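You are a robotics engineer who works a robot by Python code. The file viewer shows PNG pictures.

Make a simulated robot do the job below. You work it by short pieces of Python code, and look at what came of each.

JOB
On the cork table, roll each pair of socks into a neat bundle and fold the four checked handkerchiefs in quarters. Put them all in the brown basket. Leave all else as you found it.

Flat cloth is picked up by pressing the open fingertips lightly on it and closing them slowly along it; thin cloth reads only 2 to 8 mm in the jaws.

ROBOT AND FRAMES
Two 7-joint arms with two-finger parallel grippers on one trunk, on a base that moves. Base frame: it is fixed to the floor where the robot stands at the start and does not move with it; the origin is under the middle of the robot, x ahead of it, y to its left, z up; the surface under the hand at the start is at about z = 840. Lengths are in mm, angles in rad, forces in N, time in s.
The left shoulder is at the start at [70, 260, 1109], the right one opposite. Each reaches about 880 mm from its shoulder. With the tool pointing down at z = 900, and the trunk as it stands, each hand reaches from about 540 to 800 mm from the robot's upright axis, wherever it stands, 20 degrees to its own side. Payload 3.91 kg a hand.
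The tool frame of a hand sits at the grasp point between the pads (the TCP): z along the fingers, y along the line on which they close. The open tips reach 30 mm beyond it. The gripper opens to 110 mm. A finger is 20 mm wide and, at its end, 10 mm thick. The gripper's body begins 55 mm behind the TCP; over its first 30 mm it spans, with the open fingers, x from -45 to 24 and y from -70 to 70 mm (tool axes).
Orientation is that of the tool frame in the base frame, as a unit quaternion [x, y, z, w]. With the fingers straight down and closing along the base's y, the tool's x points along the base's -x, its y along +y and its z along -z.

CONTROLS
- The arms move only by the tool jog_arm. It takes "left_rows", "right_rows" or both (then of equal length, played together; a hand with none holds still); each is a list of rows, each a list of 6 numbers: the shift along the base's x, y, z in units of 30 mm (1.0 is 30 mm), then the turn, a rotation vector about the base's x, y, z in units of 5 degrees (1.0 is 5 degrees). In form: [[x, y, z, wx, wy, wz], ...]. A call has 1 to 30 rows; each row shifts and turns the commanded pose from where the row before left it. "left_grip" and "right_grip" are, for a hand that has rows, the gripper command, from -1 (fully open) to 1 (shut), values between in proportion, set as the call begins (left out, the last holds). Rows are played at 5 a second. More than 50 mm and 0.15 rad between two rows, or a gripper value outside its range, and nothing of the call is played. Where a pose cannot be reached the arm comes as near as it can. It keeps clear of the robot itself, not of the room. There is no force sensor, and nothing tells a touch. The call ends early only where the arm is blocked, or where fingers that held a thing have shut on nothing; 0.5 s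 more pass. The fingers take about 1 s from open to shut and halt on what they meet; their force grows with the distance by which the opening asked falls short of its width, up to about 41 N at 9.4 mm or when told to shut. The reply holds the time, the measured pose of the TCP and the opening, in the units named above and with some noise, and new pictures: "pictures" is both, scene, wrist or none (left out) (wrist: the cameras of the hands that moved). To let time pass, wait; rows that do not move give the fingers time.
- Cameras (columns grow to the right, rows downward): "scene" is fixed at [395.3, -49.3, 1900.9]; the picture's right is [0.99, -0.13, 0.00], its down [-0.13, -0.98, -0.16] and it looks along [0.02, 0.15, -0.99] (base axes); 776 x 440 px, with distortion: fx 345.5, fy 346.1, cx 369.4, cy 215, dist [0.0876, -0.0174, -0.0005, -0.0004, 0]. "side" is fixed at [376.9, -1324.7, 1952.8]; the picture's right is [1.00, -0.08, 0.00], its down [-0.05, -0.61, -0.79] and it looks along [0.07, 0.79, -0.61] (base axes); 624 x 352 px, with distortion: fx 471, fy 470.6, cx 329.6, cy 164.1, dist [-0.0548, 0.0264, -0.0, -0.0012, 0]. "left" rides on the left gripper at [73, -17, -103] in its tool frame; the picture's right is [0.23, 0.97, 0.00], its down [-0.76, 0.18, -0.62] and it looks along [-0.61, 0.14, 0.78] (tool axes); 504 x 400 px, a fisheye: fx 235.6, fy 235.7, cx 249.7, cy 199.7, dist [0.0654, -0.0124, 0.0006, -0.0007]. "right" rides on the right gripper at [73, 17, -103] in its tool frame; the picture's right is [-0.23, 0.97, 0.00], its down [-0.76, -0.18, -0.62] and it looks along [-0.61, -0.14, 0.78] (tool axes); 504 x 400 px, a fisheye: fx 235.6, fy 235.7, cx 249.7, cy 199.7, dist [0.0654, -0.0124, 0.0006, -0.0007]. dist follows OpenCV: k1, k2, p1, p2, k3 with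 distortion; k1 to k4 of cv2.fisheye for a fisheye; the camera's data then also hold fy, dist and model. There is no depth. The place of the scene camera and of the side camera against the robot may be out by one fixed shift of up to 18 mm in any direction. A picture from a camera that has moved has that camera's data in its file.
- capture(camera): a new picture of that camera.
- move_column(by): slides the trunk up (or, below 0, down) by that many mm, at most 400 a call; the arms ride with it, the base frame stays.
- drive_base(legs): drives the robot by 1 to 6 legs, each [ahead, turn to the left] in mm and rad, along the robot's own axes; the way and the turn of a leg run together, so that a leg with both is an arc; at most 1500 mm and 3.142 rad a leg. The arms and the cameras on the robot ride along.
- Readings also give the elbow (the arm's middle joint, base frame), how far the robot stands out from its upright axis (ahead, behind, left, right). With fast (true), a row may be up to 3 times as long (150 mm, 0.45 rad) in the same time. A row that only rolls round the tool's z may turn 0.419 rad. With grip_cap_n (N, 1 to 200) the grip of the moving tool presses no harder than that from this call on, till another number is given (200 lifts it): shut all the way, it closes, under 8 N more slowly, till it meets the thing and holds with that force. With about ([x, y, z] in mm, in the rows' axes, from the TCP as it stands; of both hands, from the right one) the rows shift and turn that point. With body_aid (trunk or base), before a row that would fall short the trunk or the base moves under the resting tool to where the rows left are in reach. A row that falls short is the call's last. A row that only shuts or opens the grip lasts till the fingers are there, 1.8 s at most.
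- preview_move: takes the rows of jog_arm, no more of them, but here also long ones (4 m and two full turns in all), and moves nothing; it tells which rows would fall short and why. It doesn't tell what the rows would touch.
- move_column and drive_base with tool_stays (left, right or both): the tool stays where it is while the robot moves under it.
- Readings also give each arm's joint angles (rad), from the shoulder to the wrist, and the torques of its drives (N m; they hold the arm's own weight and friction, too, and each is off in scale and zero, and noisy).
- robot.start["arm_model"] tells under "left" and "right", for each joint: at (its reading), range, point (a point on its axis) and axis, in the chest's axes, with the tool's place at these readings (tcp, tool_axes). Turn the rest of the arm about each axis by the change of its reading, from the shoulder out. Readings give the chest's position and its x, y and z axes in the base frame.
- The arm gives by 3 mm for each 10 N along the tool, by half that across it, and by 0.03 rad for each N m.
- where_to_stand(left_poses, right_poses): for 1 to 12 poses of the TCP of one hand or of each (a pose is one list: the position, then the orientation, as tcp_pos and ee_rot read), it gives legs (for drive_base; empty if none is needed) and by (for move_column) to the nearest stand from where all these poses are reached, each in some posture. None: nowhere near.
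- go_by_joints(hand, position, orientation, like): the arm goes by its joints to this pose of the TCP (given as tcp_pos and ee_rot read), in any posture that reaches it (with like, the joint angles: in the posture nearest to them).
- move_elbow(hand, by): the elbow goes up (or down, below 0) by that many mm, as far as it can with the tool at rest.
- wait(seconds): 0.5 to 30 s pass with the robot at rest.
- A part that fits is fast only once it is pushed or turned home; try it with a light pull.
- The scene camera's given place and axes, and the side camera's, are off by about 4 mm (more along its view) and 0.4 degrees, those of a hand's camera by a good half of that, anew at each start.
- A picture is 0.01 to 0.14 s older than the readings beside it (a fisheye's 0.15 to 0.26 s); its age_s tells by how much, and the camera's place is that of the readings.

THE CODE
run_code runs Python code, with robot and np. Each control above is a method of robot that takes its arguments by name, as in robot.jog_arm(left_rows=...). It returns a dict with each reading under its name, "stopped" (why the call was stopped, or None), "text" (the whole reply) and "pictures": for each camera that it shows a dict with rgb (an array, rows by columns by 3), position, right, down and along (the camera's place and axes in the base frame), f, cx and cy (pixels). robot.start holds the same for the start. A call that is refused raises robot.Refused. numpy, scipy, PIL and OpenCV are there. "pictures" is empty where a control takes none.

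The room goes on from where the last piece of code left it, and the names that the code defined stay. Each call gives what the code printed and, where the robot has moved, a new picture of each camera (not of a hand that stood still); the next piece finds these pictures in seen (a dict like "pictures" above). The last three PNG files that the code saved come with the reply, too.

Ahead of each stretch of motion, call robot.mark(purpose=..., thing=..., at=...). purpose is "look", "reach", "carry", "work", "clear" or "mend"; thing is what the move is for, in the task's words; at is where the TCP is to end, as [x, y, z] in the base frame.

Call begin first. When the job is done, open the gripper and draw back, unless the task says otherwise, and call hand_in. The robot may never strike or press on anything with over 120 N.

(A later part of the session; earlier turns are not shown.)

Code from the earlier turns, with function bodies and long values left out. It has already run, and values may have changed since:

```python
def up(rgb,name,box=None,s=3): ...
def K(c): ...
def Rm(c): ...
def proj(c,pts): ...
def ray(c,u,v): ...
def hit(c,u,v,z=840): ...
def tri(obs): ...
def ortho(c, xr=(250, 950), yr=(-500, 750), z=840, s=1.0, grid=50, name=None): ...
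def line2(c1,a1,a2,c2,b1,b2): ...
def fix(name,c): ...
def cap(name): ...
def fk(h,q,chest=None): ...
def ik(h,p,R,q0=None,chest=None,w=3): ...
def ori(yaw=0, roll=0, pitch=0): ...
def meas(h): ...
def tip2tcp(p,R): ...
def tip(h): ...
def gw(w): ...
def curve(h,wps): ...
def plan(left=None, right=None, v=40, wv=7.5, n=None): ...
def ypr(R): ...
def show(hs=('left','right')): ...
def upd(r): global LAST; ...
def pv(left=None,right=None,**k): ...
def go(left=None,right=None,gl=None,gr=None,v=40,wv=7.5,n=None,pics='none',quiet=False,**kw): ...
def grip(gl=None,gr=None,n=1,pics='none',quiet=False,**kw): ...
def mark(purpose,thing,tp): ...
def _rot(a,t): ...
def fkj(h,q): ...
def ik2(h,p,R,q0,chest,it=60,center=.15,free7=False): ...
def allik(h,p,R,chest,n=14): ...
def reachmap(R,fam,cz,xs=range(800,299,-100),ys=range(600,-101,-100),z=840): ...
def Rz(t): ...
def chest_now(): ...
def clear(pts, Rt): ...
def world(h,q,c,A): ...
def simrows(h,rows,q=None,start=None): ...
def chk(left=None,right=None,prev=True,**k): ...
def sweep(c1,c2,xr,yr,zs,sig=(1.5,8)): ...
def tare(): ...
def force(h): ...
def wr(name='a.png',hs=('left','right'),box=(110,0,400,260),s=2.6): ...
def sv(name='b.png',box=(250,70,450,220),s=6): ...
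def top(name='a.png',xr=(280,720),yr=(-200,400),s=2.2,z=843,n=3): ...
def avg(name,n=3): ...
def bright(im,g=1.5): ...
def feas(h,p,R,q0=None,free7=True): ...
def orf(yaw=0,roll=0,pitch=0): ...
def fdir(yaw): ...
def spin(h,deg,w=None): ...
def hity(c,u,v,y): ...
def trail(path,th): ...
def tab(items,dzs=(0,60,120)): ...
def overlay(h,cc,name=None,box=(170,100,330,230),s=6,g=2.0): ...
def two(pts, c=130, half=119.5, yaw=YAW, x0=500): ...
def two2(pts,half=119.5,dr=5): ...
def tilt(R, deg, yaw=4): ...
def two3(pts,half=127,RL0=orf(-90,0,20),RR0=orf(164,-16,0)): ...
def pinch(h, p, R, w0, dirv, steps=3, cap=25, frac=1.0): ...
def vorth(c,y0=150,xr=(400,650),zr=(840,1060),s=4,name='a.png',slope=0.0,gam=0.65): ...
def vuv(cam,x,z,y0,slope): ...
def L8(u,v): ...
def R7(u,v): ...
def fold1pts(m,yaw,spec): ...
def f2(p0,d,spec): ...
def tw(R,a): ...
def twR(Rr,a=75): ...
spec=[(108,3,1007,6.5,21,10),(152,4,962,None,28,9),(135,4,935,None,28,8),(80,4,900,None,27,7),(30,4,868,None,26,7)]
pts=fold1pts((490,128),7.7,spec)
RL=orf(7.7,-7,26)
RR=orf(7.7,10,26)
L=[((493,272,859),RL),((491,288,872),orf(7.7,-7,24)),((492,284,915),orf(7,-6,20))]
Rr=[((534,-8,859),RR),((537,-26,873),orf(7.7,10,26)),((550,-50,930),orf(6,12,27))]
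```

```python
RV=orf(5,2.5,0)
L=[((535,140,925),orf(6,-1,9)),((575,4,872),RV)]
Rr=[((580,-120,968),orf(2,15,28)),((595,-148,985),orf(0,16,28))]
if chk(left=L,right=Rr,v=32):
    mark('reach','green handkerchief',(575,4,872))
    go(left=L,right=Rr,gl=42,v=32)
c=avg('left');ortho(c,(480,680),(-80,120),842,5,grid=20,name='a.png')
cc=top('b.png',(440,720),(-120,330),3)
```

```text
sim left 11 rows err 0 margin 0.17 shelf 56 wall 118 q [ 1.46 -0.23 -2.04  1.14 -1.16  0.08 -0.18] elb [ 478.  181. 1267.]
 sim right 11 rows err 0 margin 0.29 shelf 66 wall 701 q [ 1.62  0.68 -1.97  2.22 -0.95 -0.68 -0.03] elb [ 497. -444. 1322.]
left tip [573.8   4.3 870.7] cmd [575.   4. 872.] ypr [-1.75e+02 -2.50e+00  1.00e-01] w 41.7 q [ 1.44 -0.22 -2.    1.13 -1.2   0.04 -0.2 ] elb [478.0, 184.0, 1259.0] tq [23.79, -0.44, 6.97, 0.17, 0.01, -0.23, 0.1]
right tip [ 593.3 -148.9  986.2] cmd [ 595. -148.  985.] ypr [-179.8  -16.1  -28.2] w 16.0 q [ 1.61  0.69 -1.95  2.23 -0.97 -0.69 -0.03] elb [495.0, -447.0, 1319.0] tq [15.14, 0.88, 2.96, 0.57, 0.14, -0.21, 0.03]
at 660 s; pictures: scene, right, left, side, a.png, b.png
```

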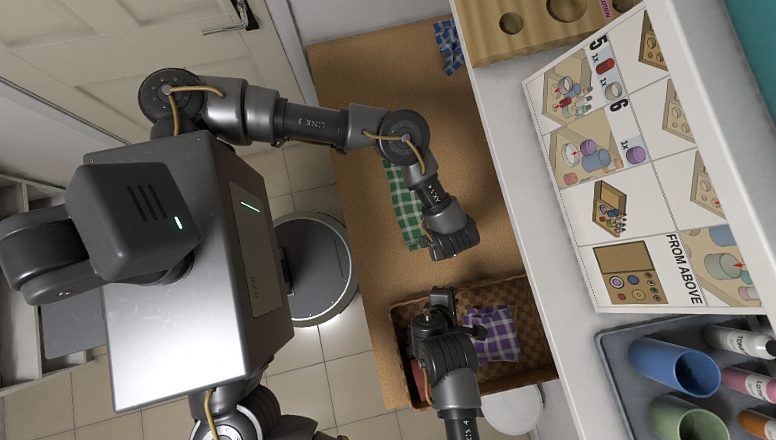

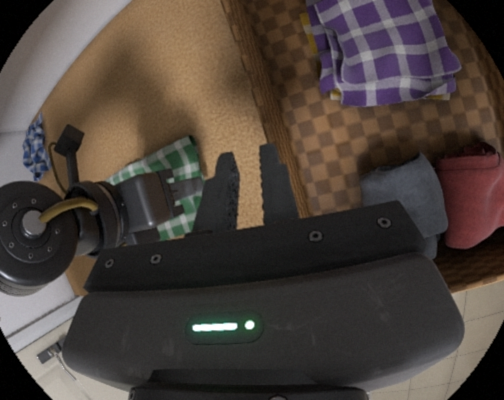

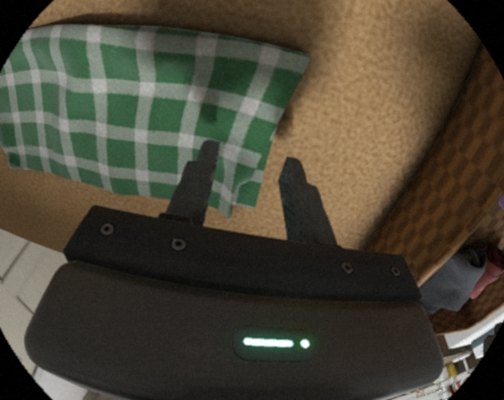

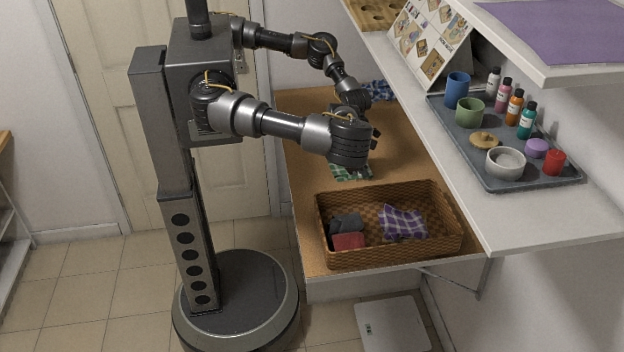

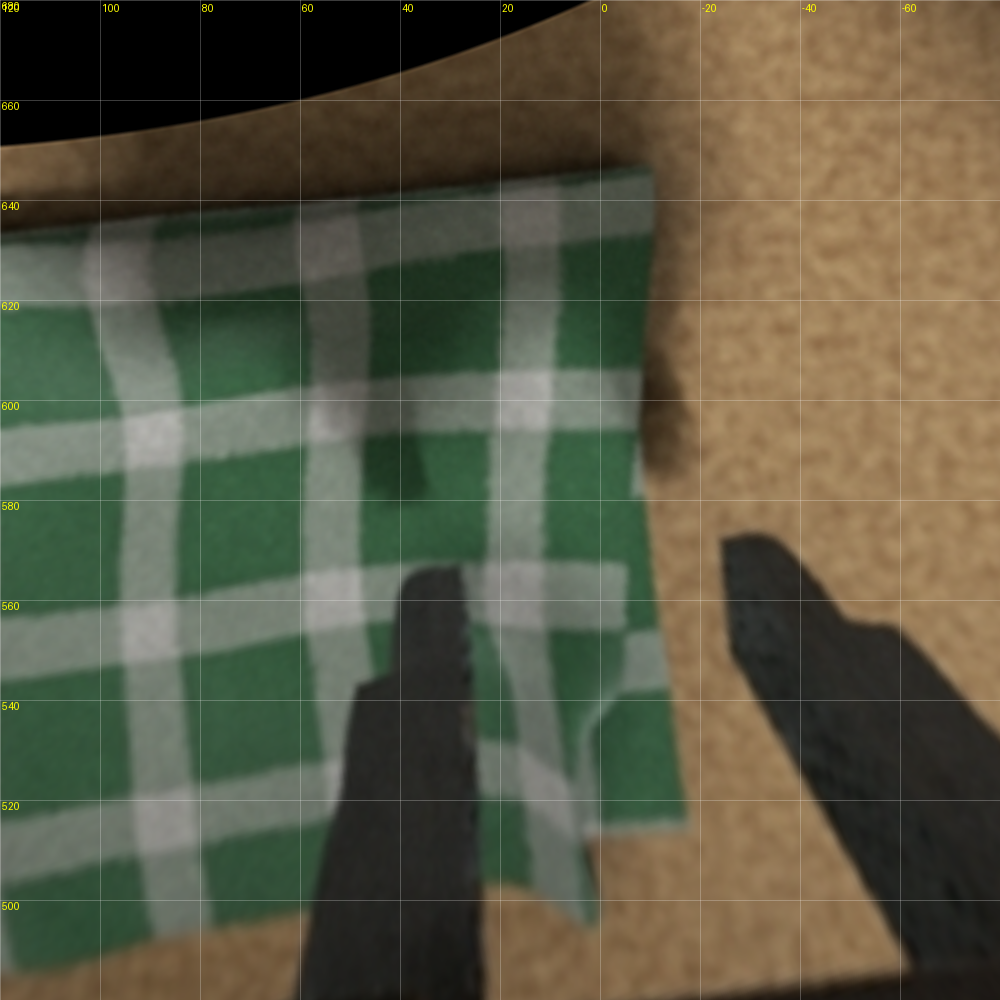

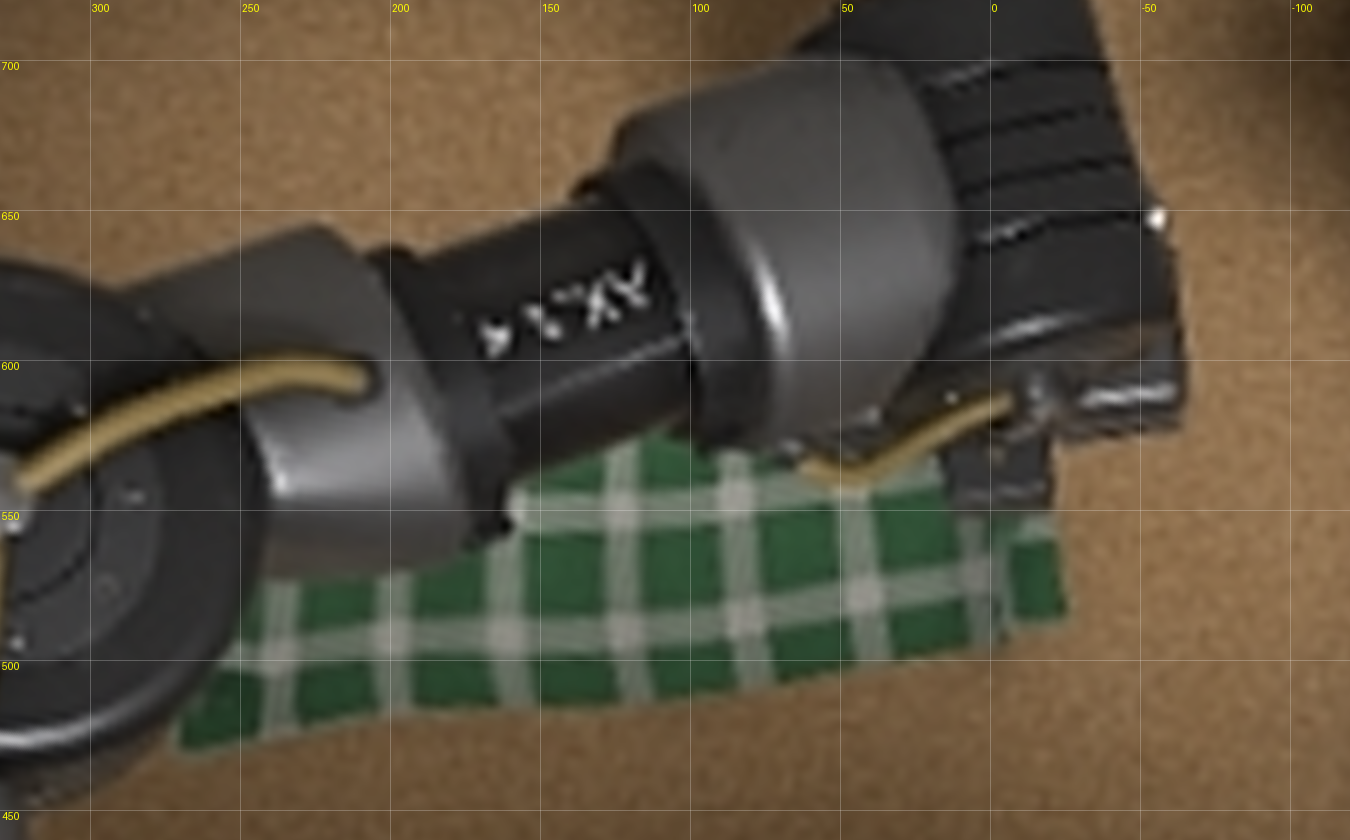

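```python
p=(578,9,838.5)
mark('reach','green handkerchief',p)
go(left=[((578,9,852),RV),(p,RV)],v=14)
p0=pinch('left',p,RV,42,(-0.087,0.996))
print(p0)
wr('a.png',('left','right'),box=(90,0,400,260))
```

```text
left tip [578.2   8.7 840.4] cmd [578.    9.  838.5] ypr [-1.75e+02 -2.10e+00 -1.00e-01] w 41.4 q [ 1.38 -0.23 -2.04  1.05 -1.15  0.03 -0.26] elb [473.0, 181.0, 1238.0] tq [20.38, -1.09, 5.2, 0.37, 0.22, -0.33, 0.09]
left tip [575.7  27.6 840.7] cmd [576.2  29.9 838.5] ypr [-175.1   -2.1    0. ] w 3.4 q [ 1.39 -0.17 -2.03  1.13 -1.15  0.   -0.25] elb [477.0, 203.0, 1240.0] tq [19.61, 0.58, 3.48, 0.22, -0.91, -0.43, 0.02]
[576.173  29.916 838.5  ]
at 664 s; pictures: scene, left, side, a.png
```

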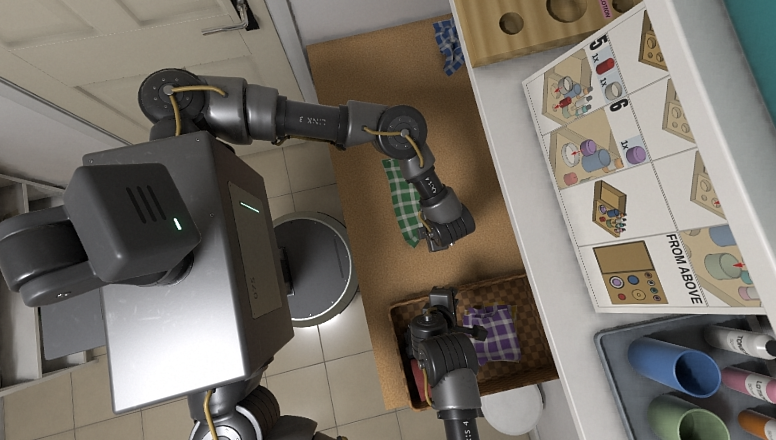

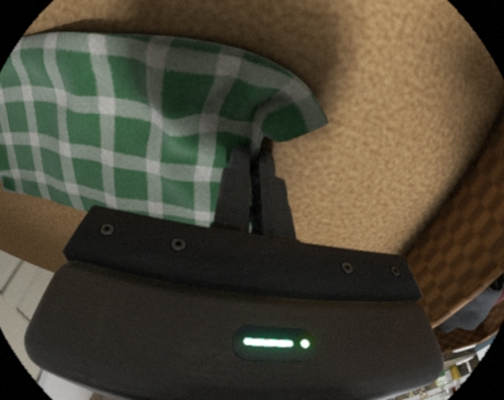

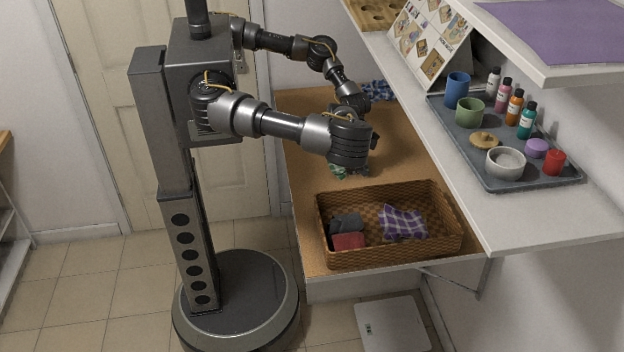

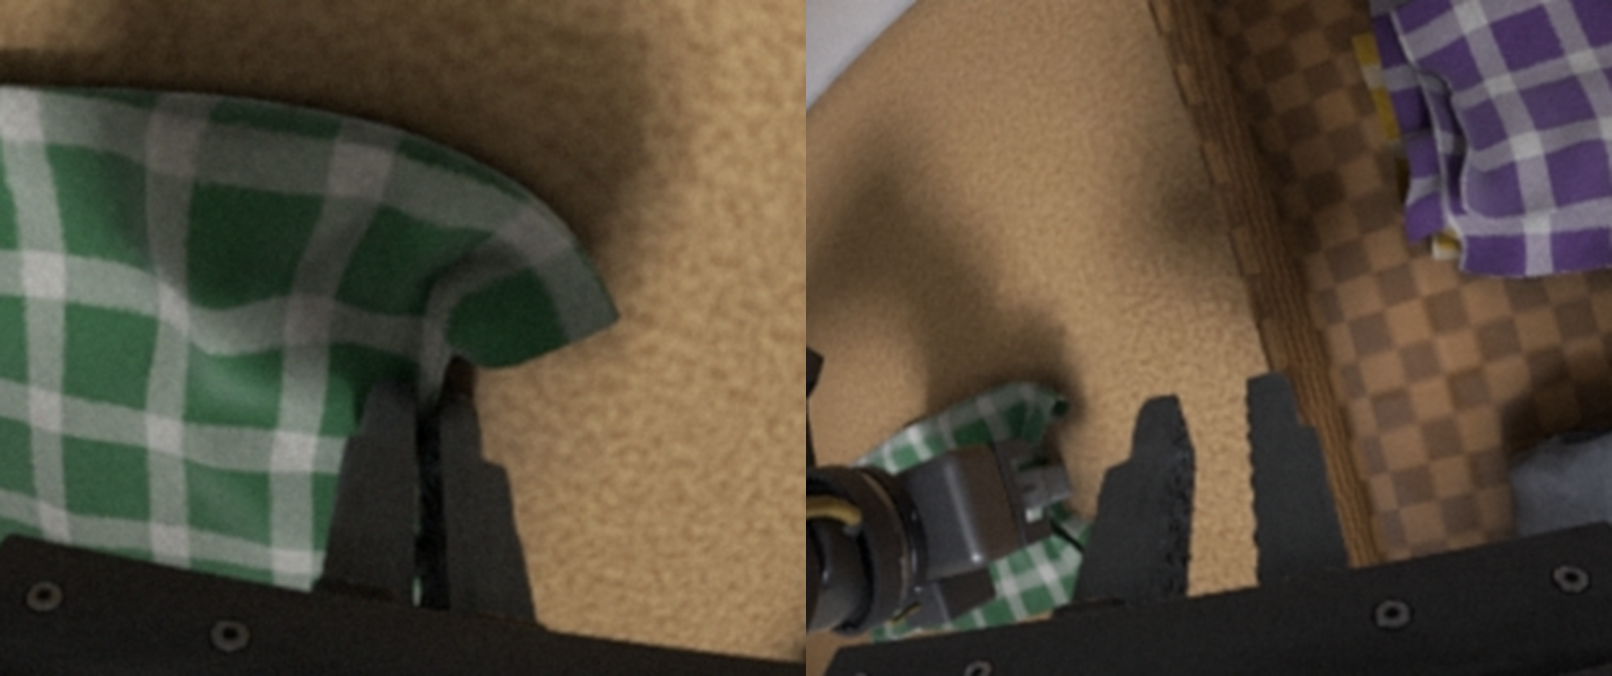

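```python
d=np.array([-0.132,0.991])
W=f2(p0,d,[(7,875,5,6,0),(35,915,5,7,0),(92,946,5,0,1),(148,936,5,-20,1),(193,900,5,-38,0),(214,868,5,-46,0)])
print(chk(left=W,v=22))
mark('work','green handkerchief',W[-1][0])
go(left=W[:3],v=22)
wr('a.png',('left','right'),box=(0,0,400,300),s=2.2)
sv('b.png')
```

```text
sim left 15 rows err 0 margin 0.19 shelf 29 wall 83 q [ 1.23  0.81 -1.88  1.52 -0.49  0.42 -0.84] elb [ 344.  535. 1216.]
True
left tip [563.9 122.1 944.5] cmd [564.  121.1 946. ] ypr [-175.1   -0.2   -1. ] w 3.5 q [ 1.62  0.15 -1.96  1.63 -1.19  0.   -0.12] elb [483.0, 325.0, 1329.0] tq [24.02, 1.14, 7.46, 0.47, 0.11, -0.14, -0.05]
at 667 s; pictures: scene, left, side, a.png, b.png
```

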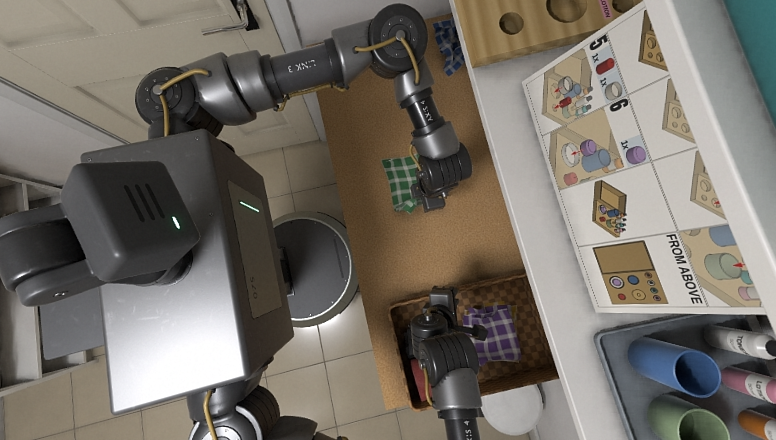

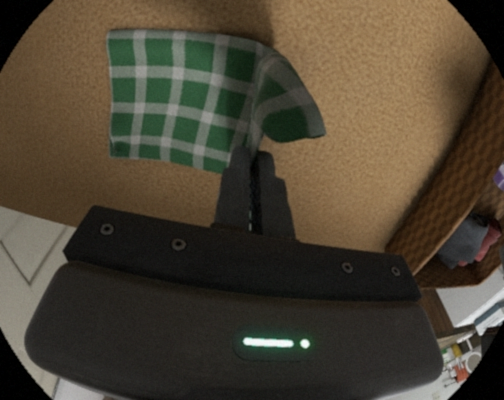

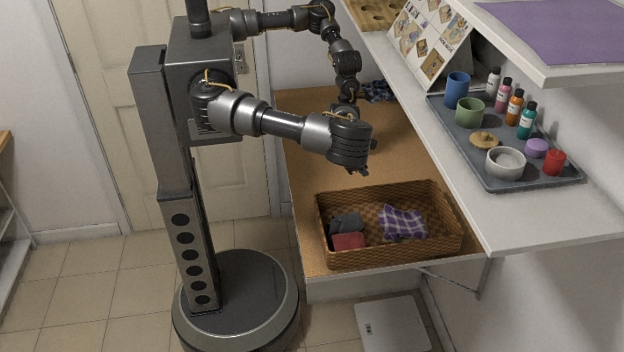

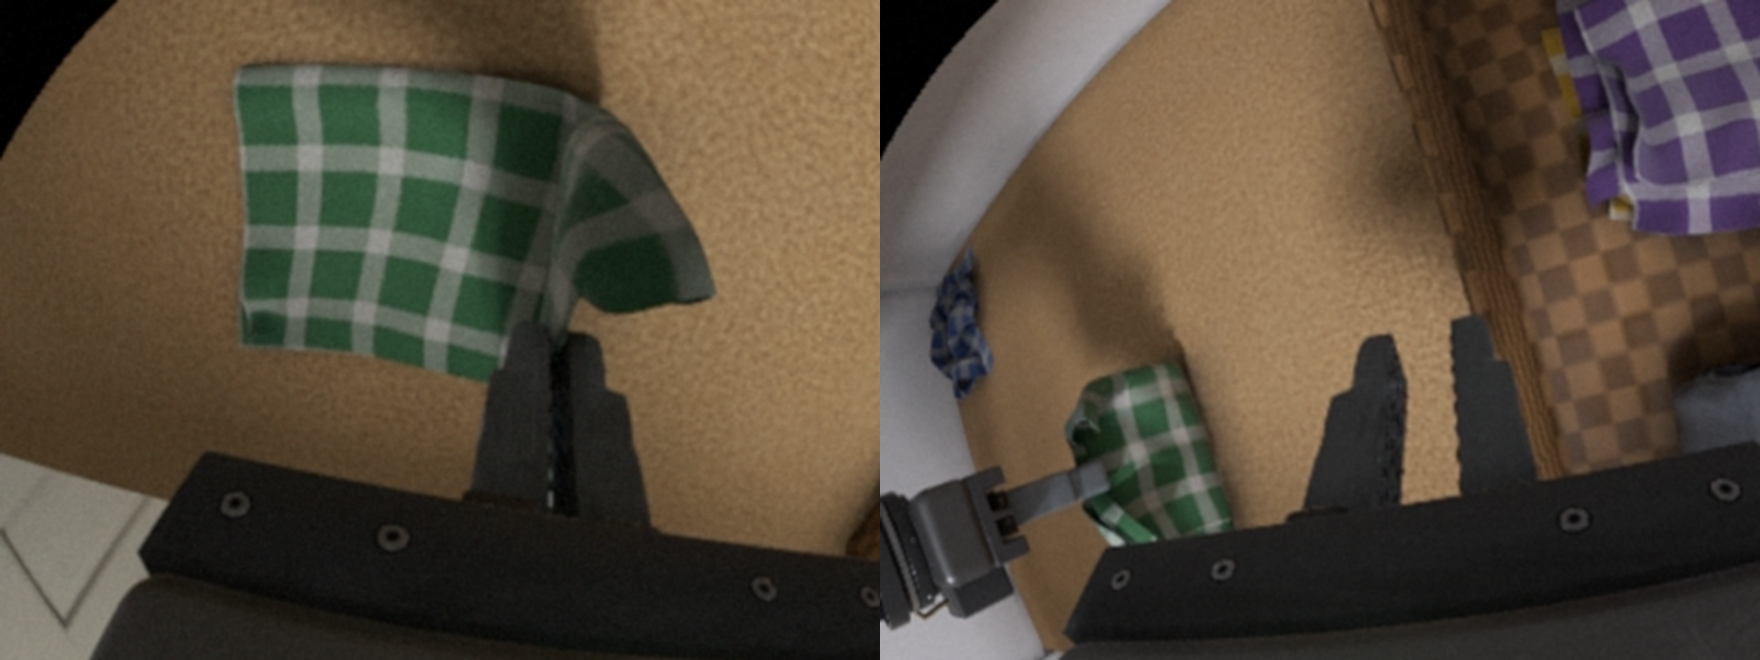

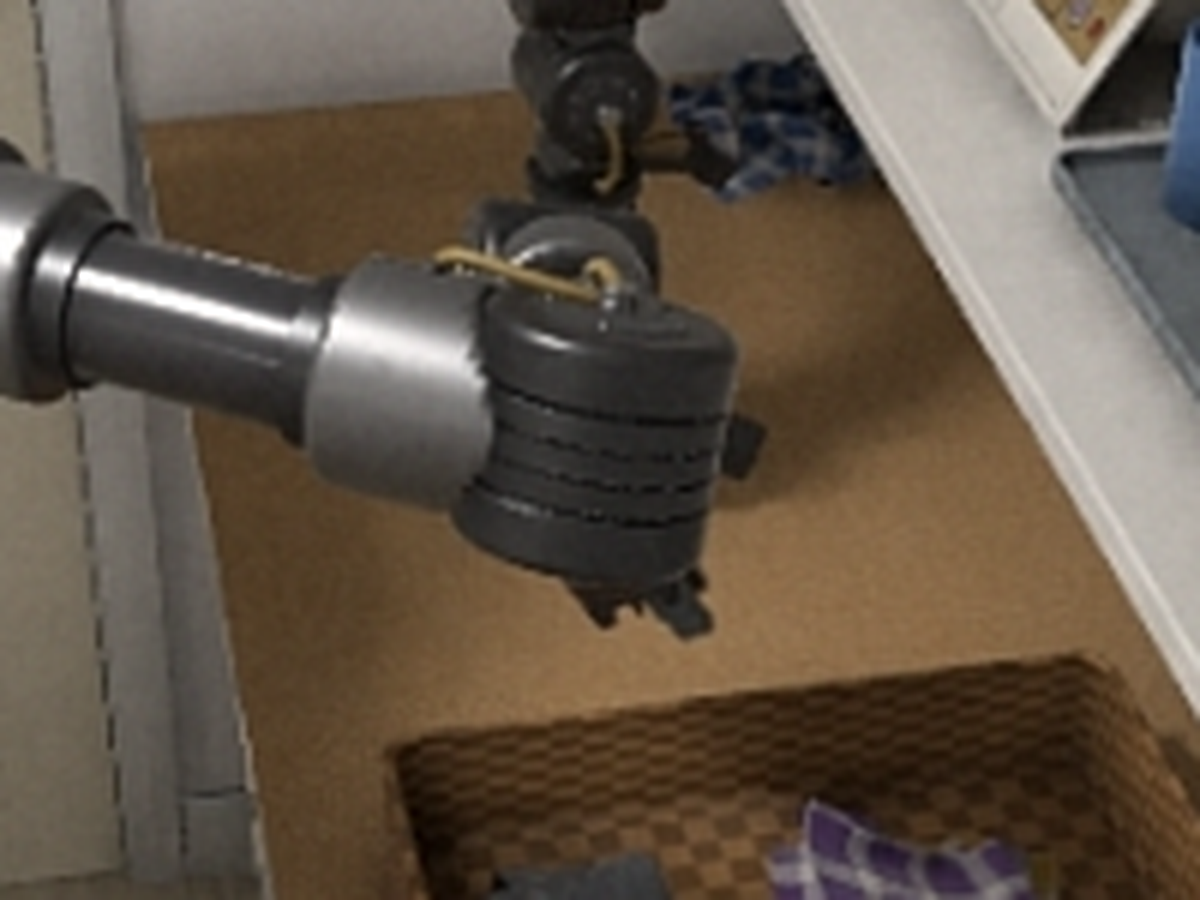

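```python
c=avg('left');ortho(c,(440,660),(60,320),843,4,grid=20,name='a.png')
cc=top('b.png',(440,680),(40,330),4)
```

```text
at 667 s; pictures: a.png, b.png
```

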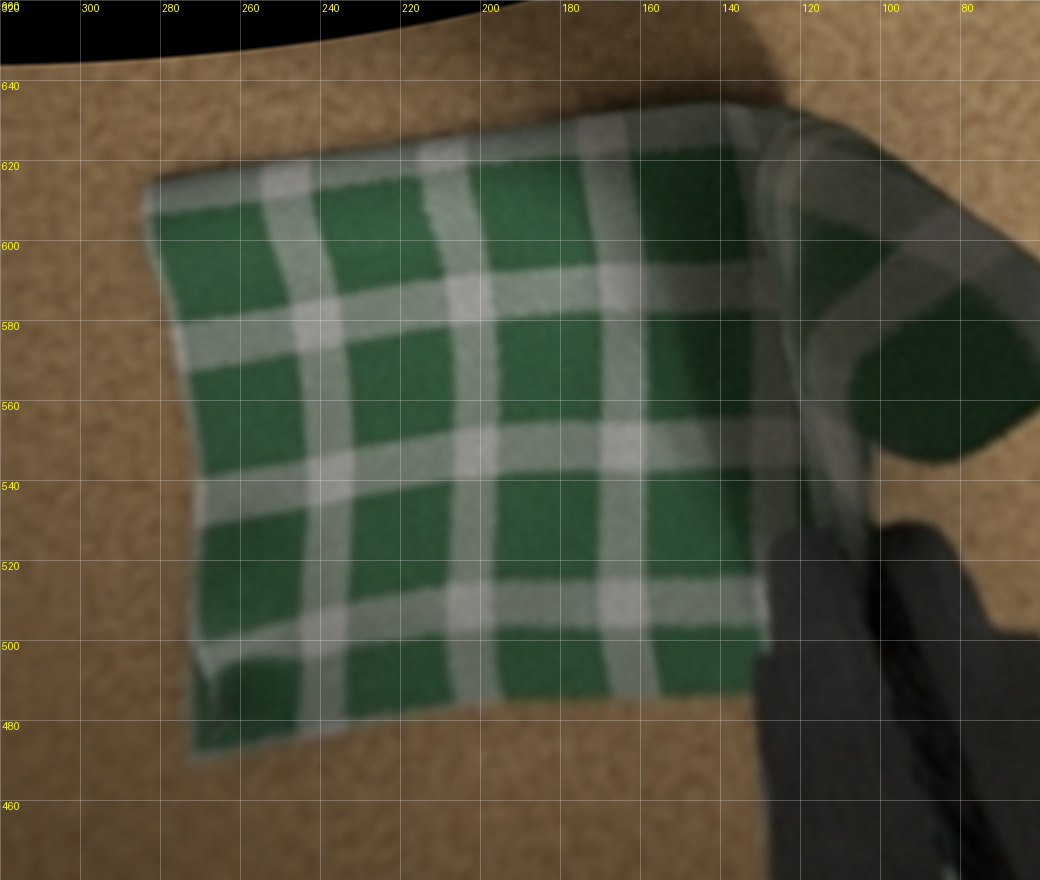

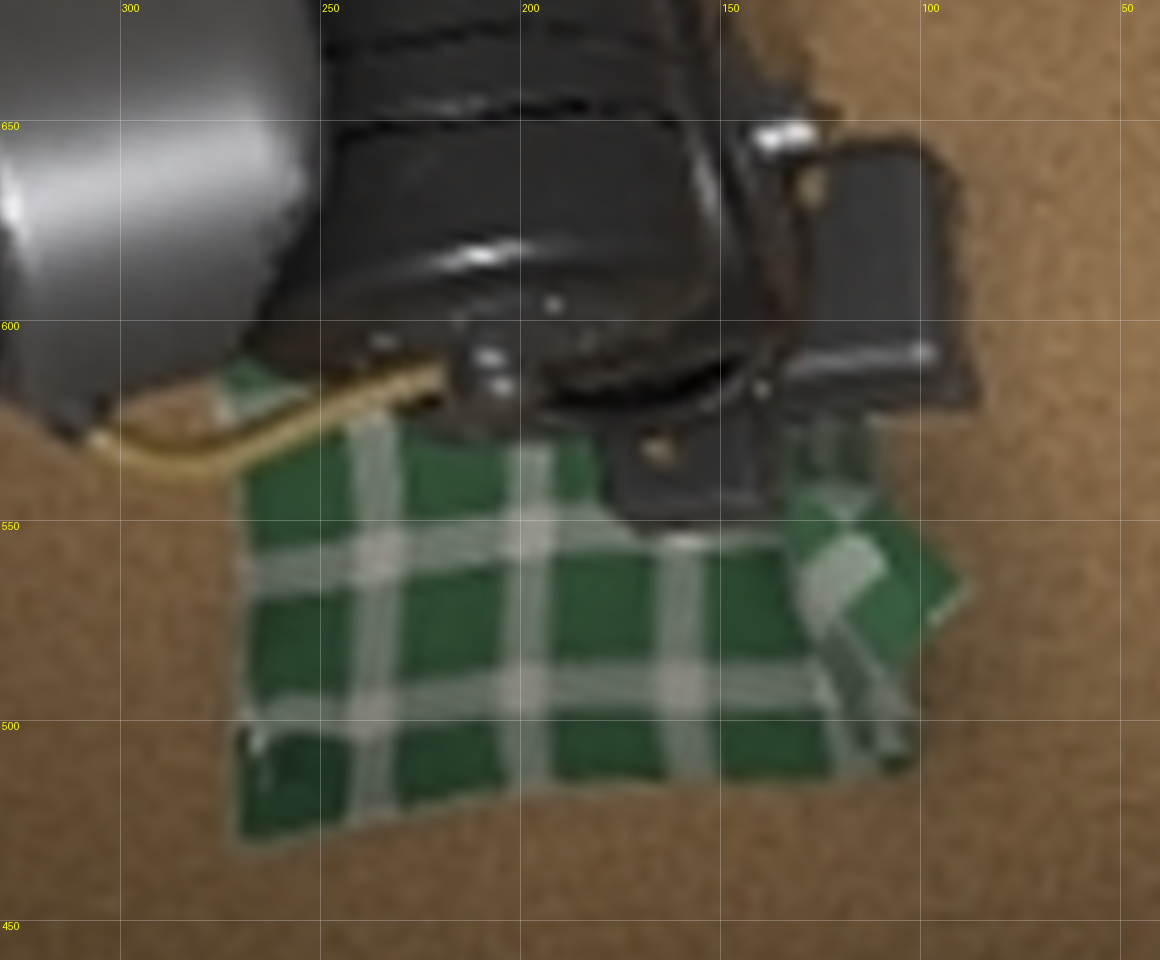

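```python
W2=f2(p0,d,[(148,936,5,-20,1),(192,900,5,-38,0),(212,868,5,-46,0)])
go(left=W2,v=20)
c=avg('left');ortho(c,(440,660),(80,340),848,4,grid=20,name='a.png')
cc=top('b.png',(440,680),(40,330),4,z=848)
wr('c.png',('left','right'),box=(0,0,400,300),s=2.2)
```

```text
left tip [547.9 241.  866.4] cmd [548.2 240.  868. ] ypr [-175.3   46.    -0.4] w 3.4 q [ 1.21  0.81 -1.86  1.51 -0.5   0.41 -0.86] elb [343.0, 535.0, 1214.0] tq [19.64, 3.43, 7.94, 2.14, 1.04, 0.38, 0.01]
at 670 s; pictures: scene, left, side, a.png, b.png, c.png
```

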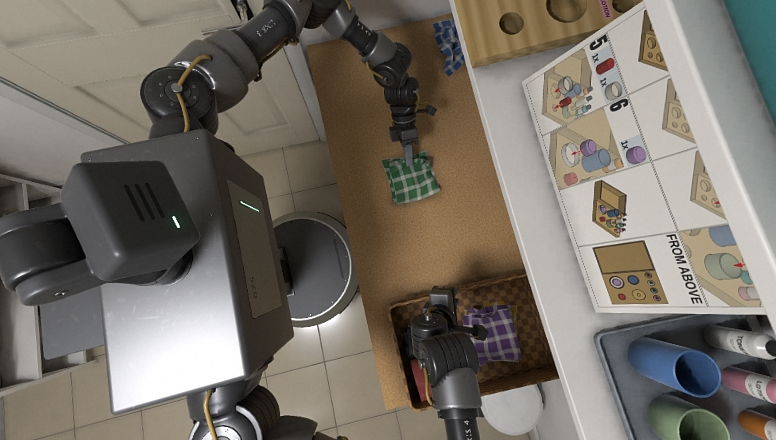

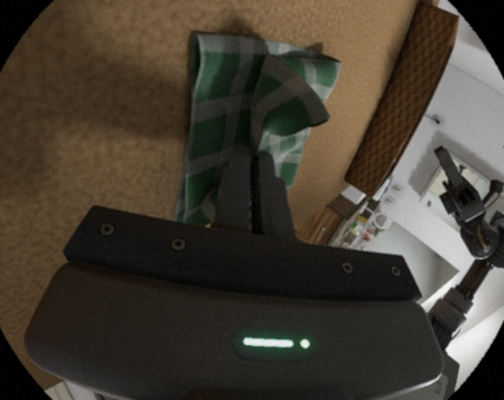

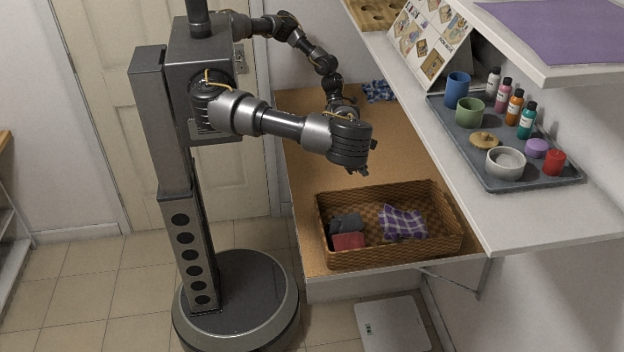

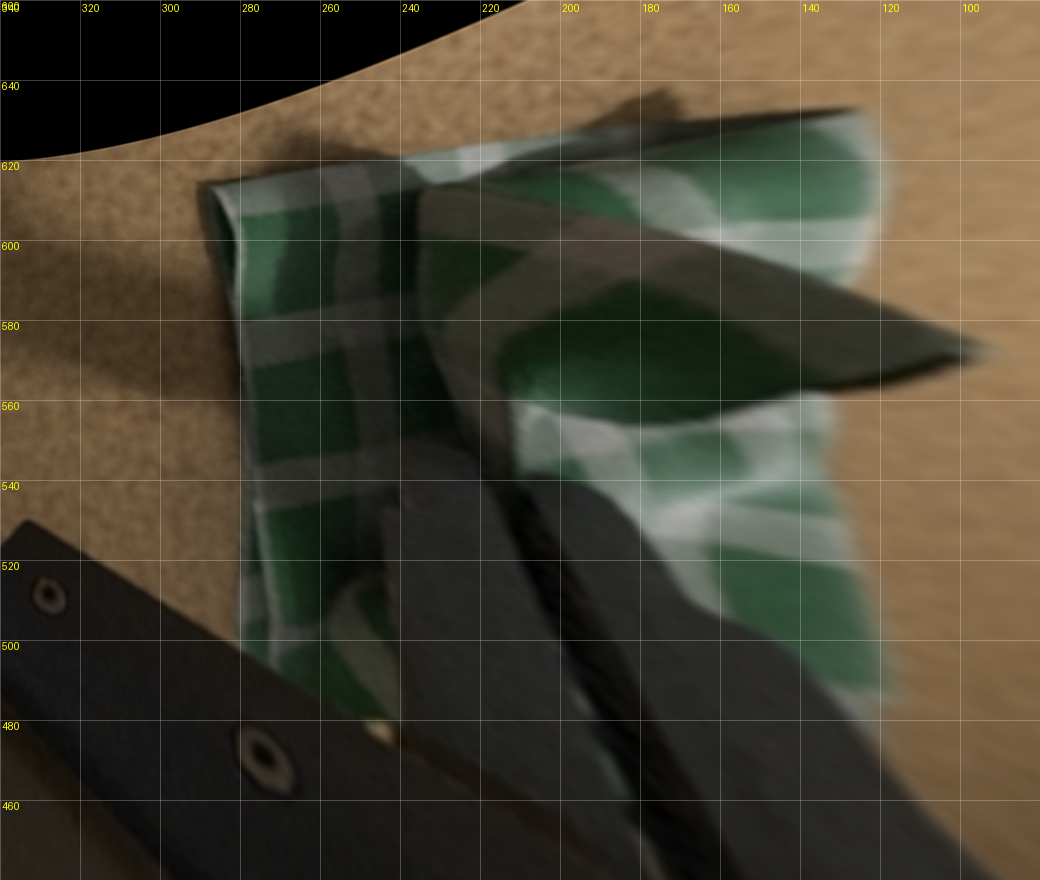

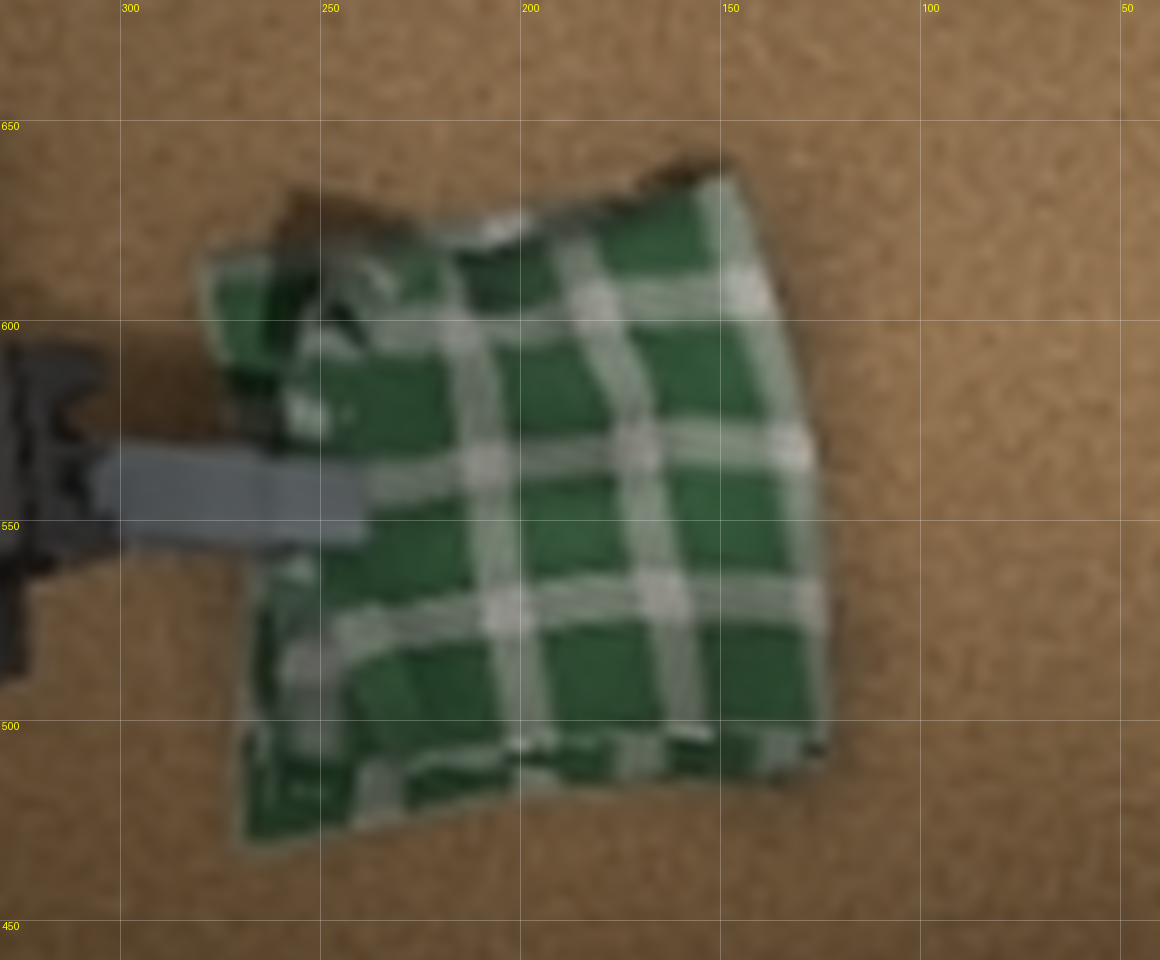

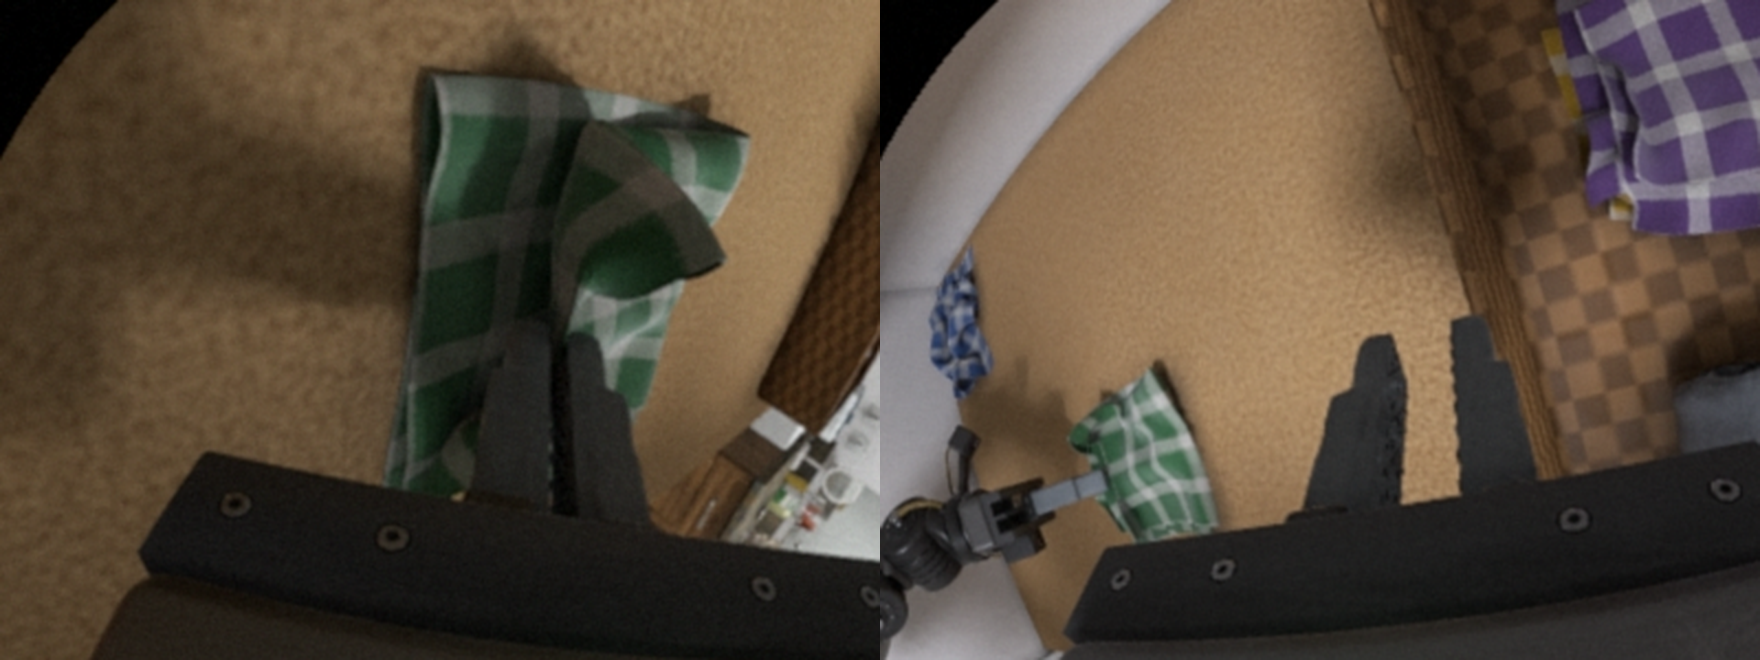

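```python
RS=orf(5,-48,0);q=np.array([545,241,861.])
go(left=[(q,RS)],v=12,quiet=True)
mark('clear','green handkerchief',q+[-37,59,7])
grip(gl=20,quiet=True)
go(left=[(q+[-17,13,6],RS),(q+[-31,33,7],RS),(q+[-37,59,7],RS)],v=14)
c=avg('left');ortho(c,(440,660),(80,340),848,4,grid=20,name='a.png')
cc=top('b.png',(440,680),(40,330),4,z=848)
wr('c.png',('left','right'),box=(0,0,400,300),s=2.2)
```

```text
left tip [507.4 300.3 866.6] cmd [508. 300. 868.] ypr [-175.2   48.3   -0.2] w 20.3 q [ 1.21  0.96 -1.92  1.55 -0.45  0.52 -0.94] elb [300.0, 570.0, 1225.0] tq [18.38, 4.28, 7.4, 1.67, 0.84, 0.55, 0.0]
at 673 s; pictures: scene, left, side, a.png, b.png, c.png
```

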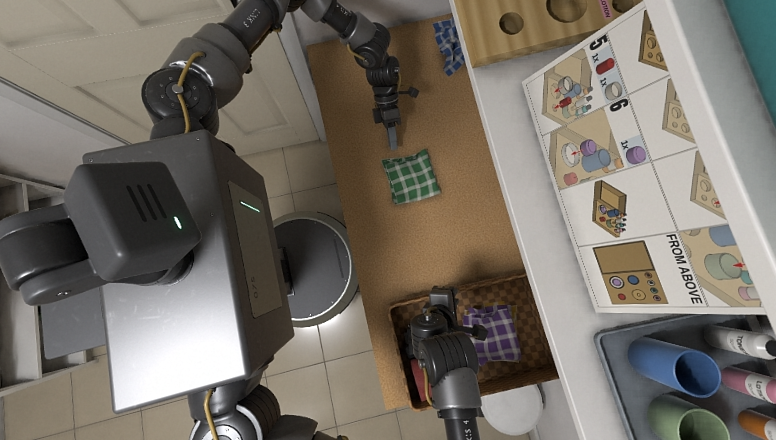

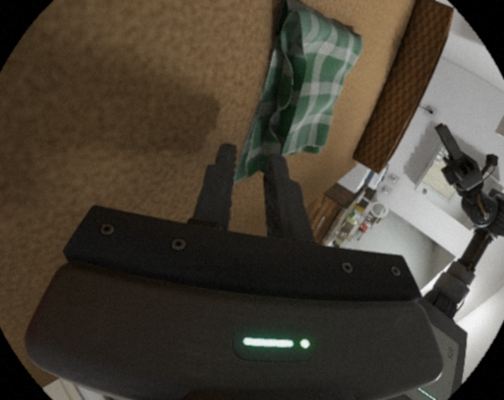

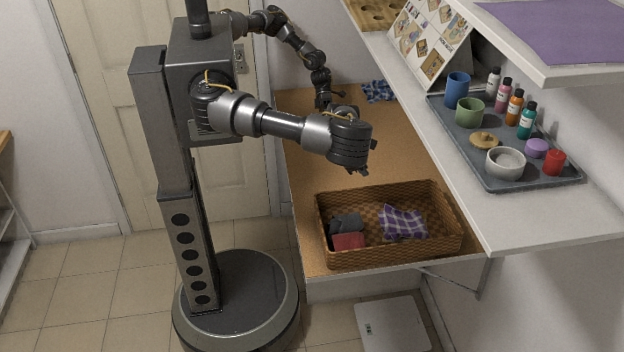

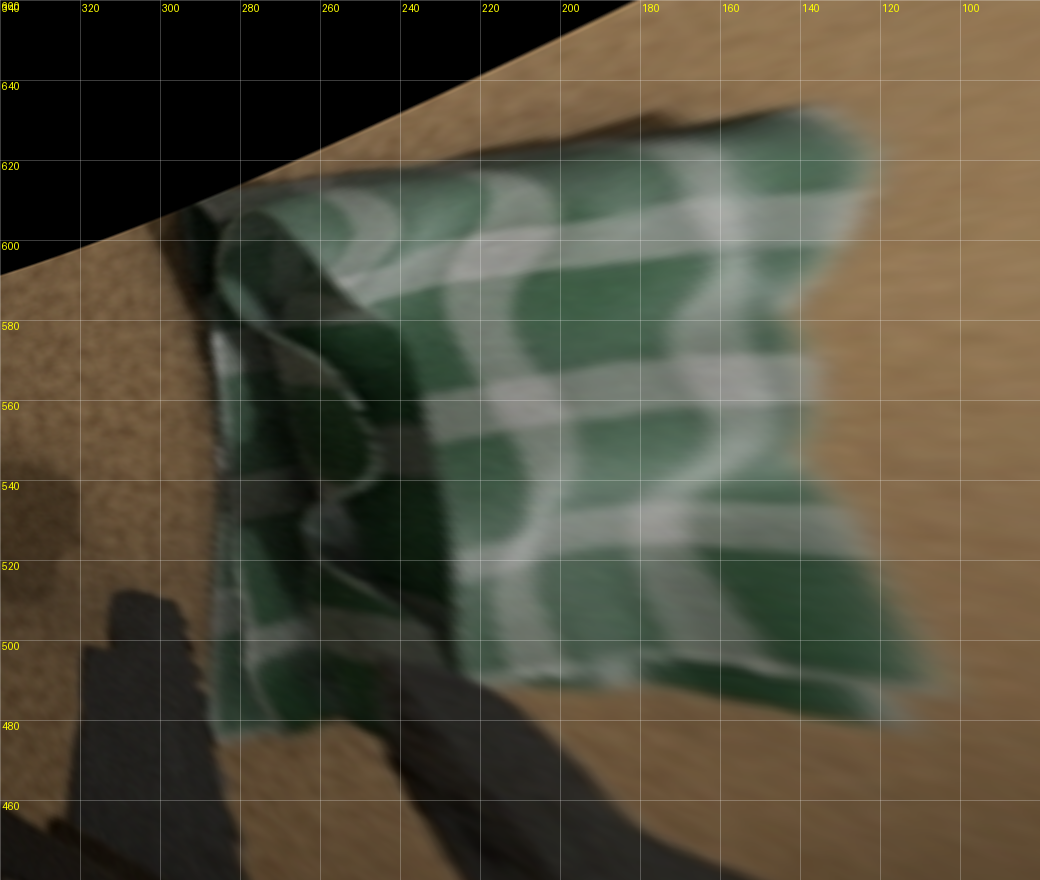

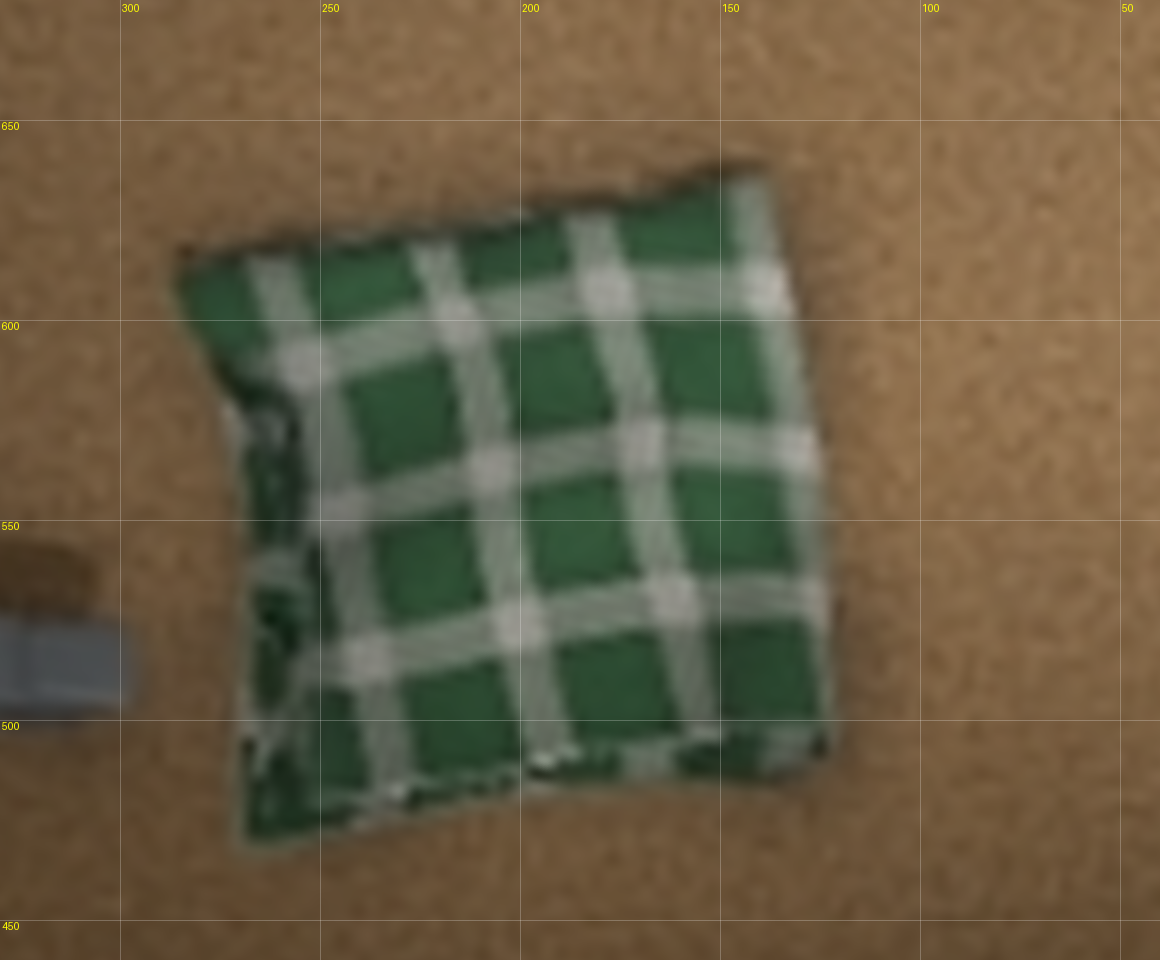

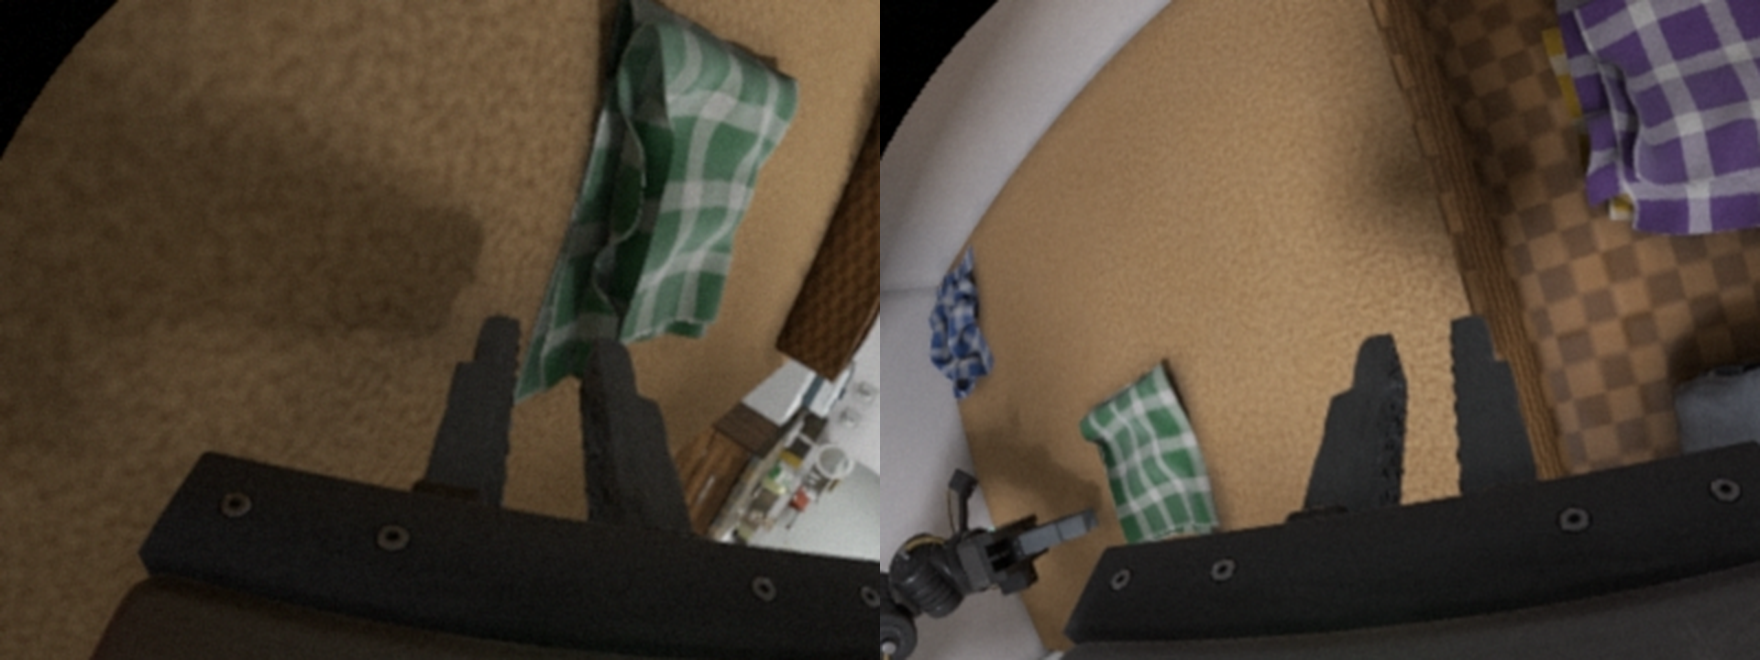

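```python
c=avg('left',5)
im=np.clip((c['rgb']/255.)**0.65*255*1.1,0,255).astype(np.uint8)
up(im,'a.png',(210,0,390,200),5.5)
c2=avg('right',5);up(c2['rgb'],'b.png',(70,140,190,260),8)
cs=avg('scene',5);up(cs['rgb'],'c.png',(370,135,455,215),11)
```

```text
at 673 s; pictures: a.png, b.png, c.png
```

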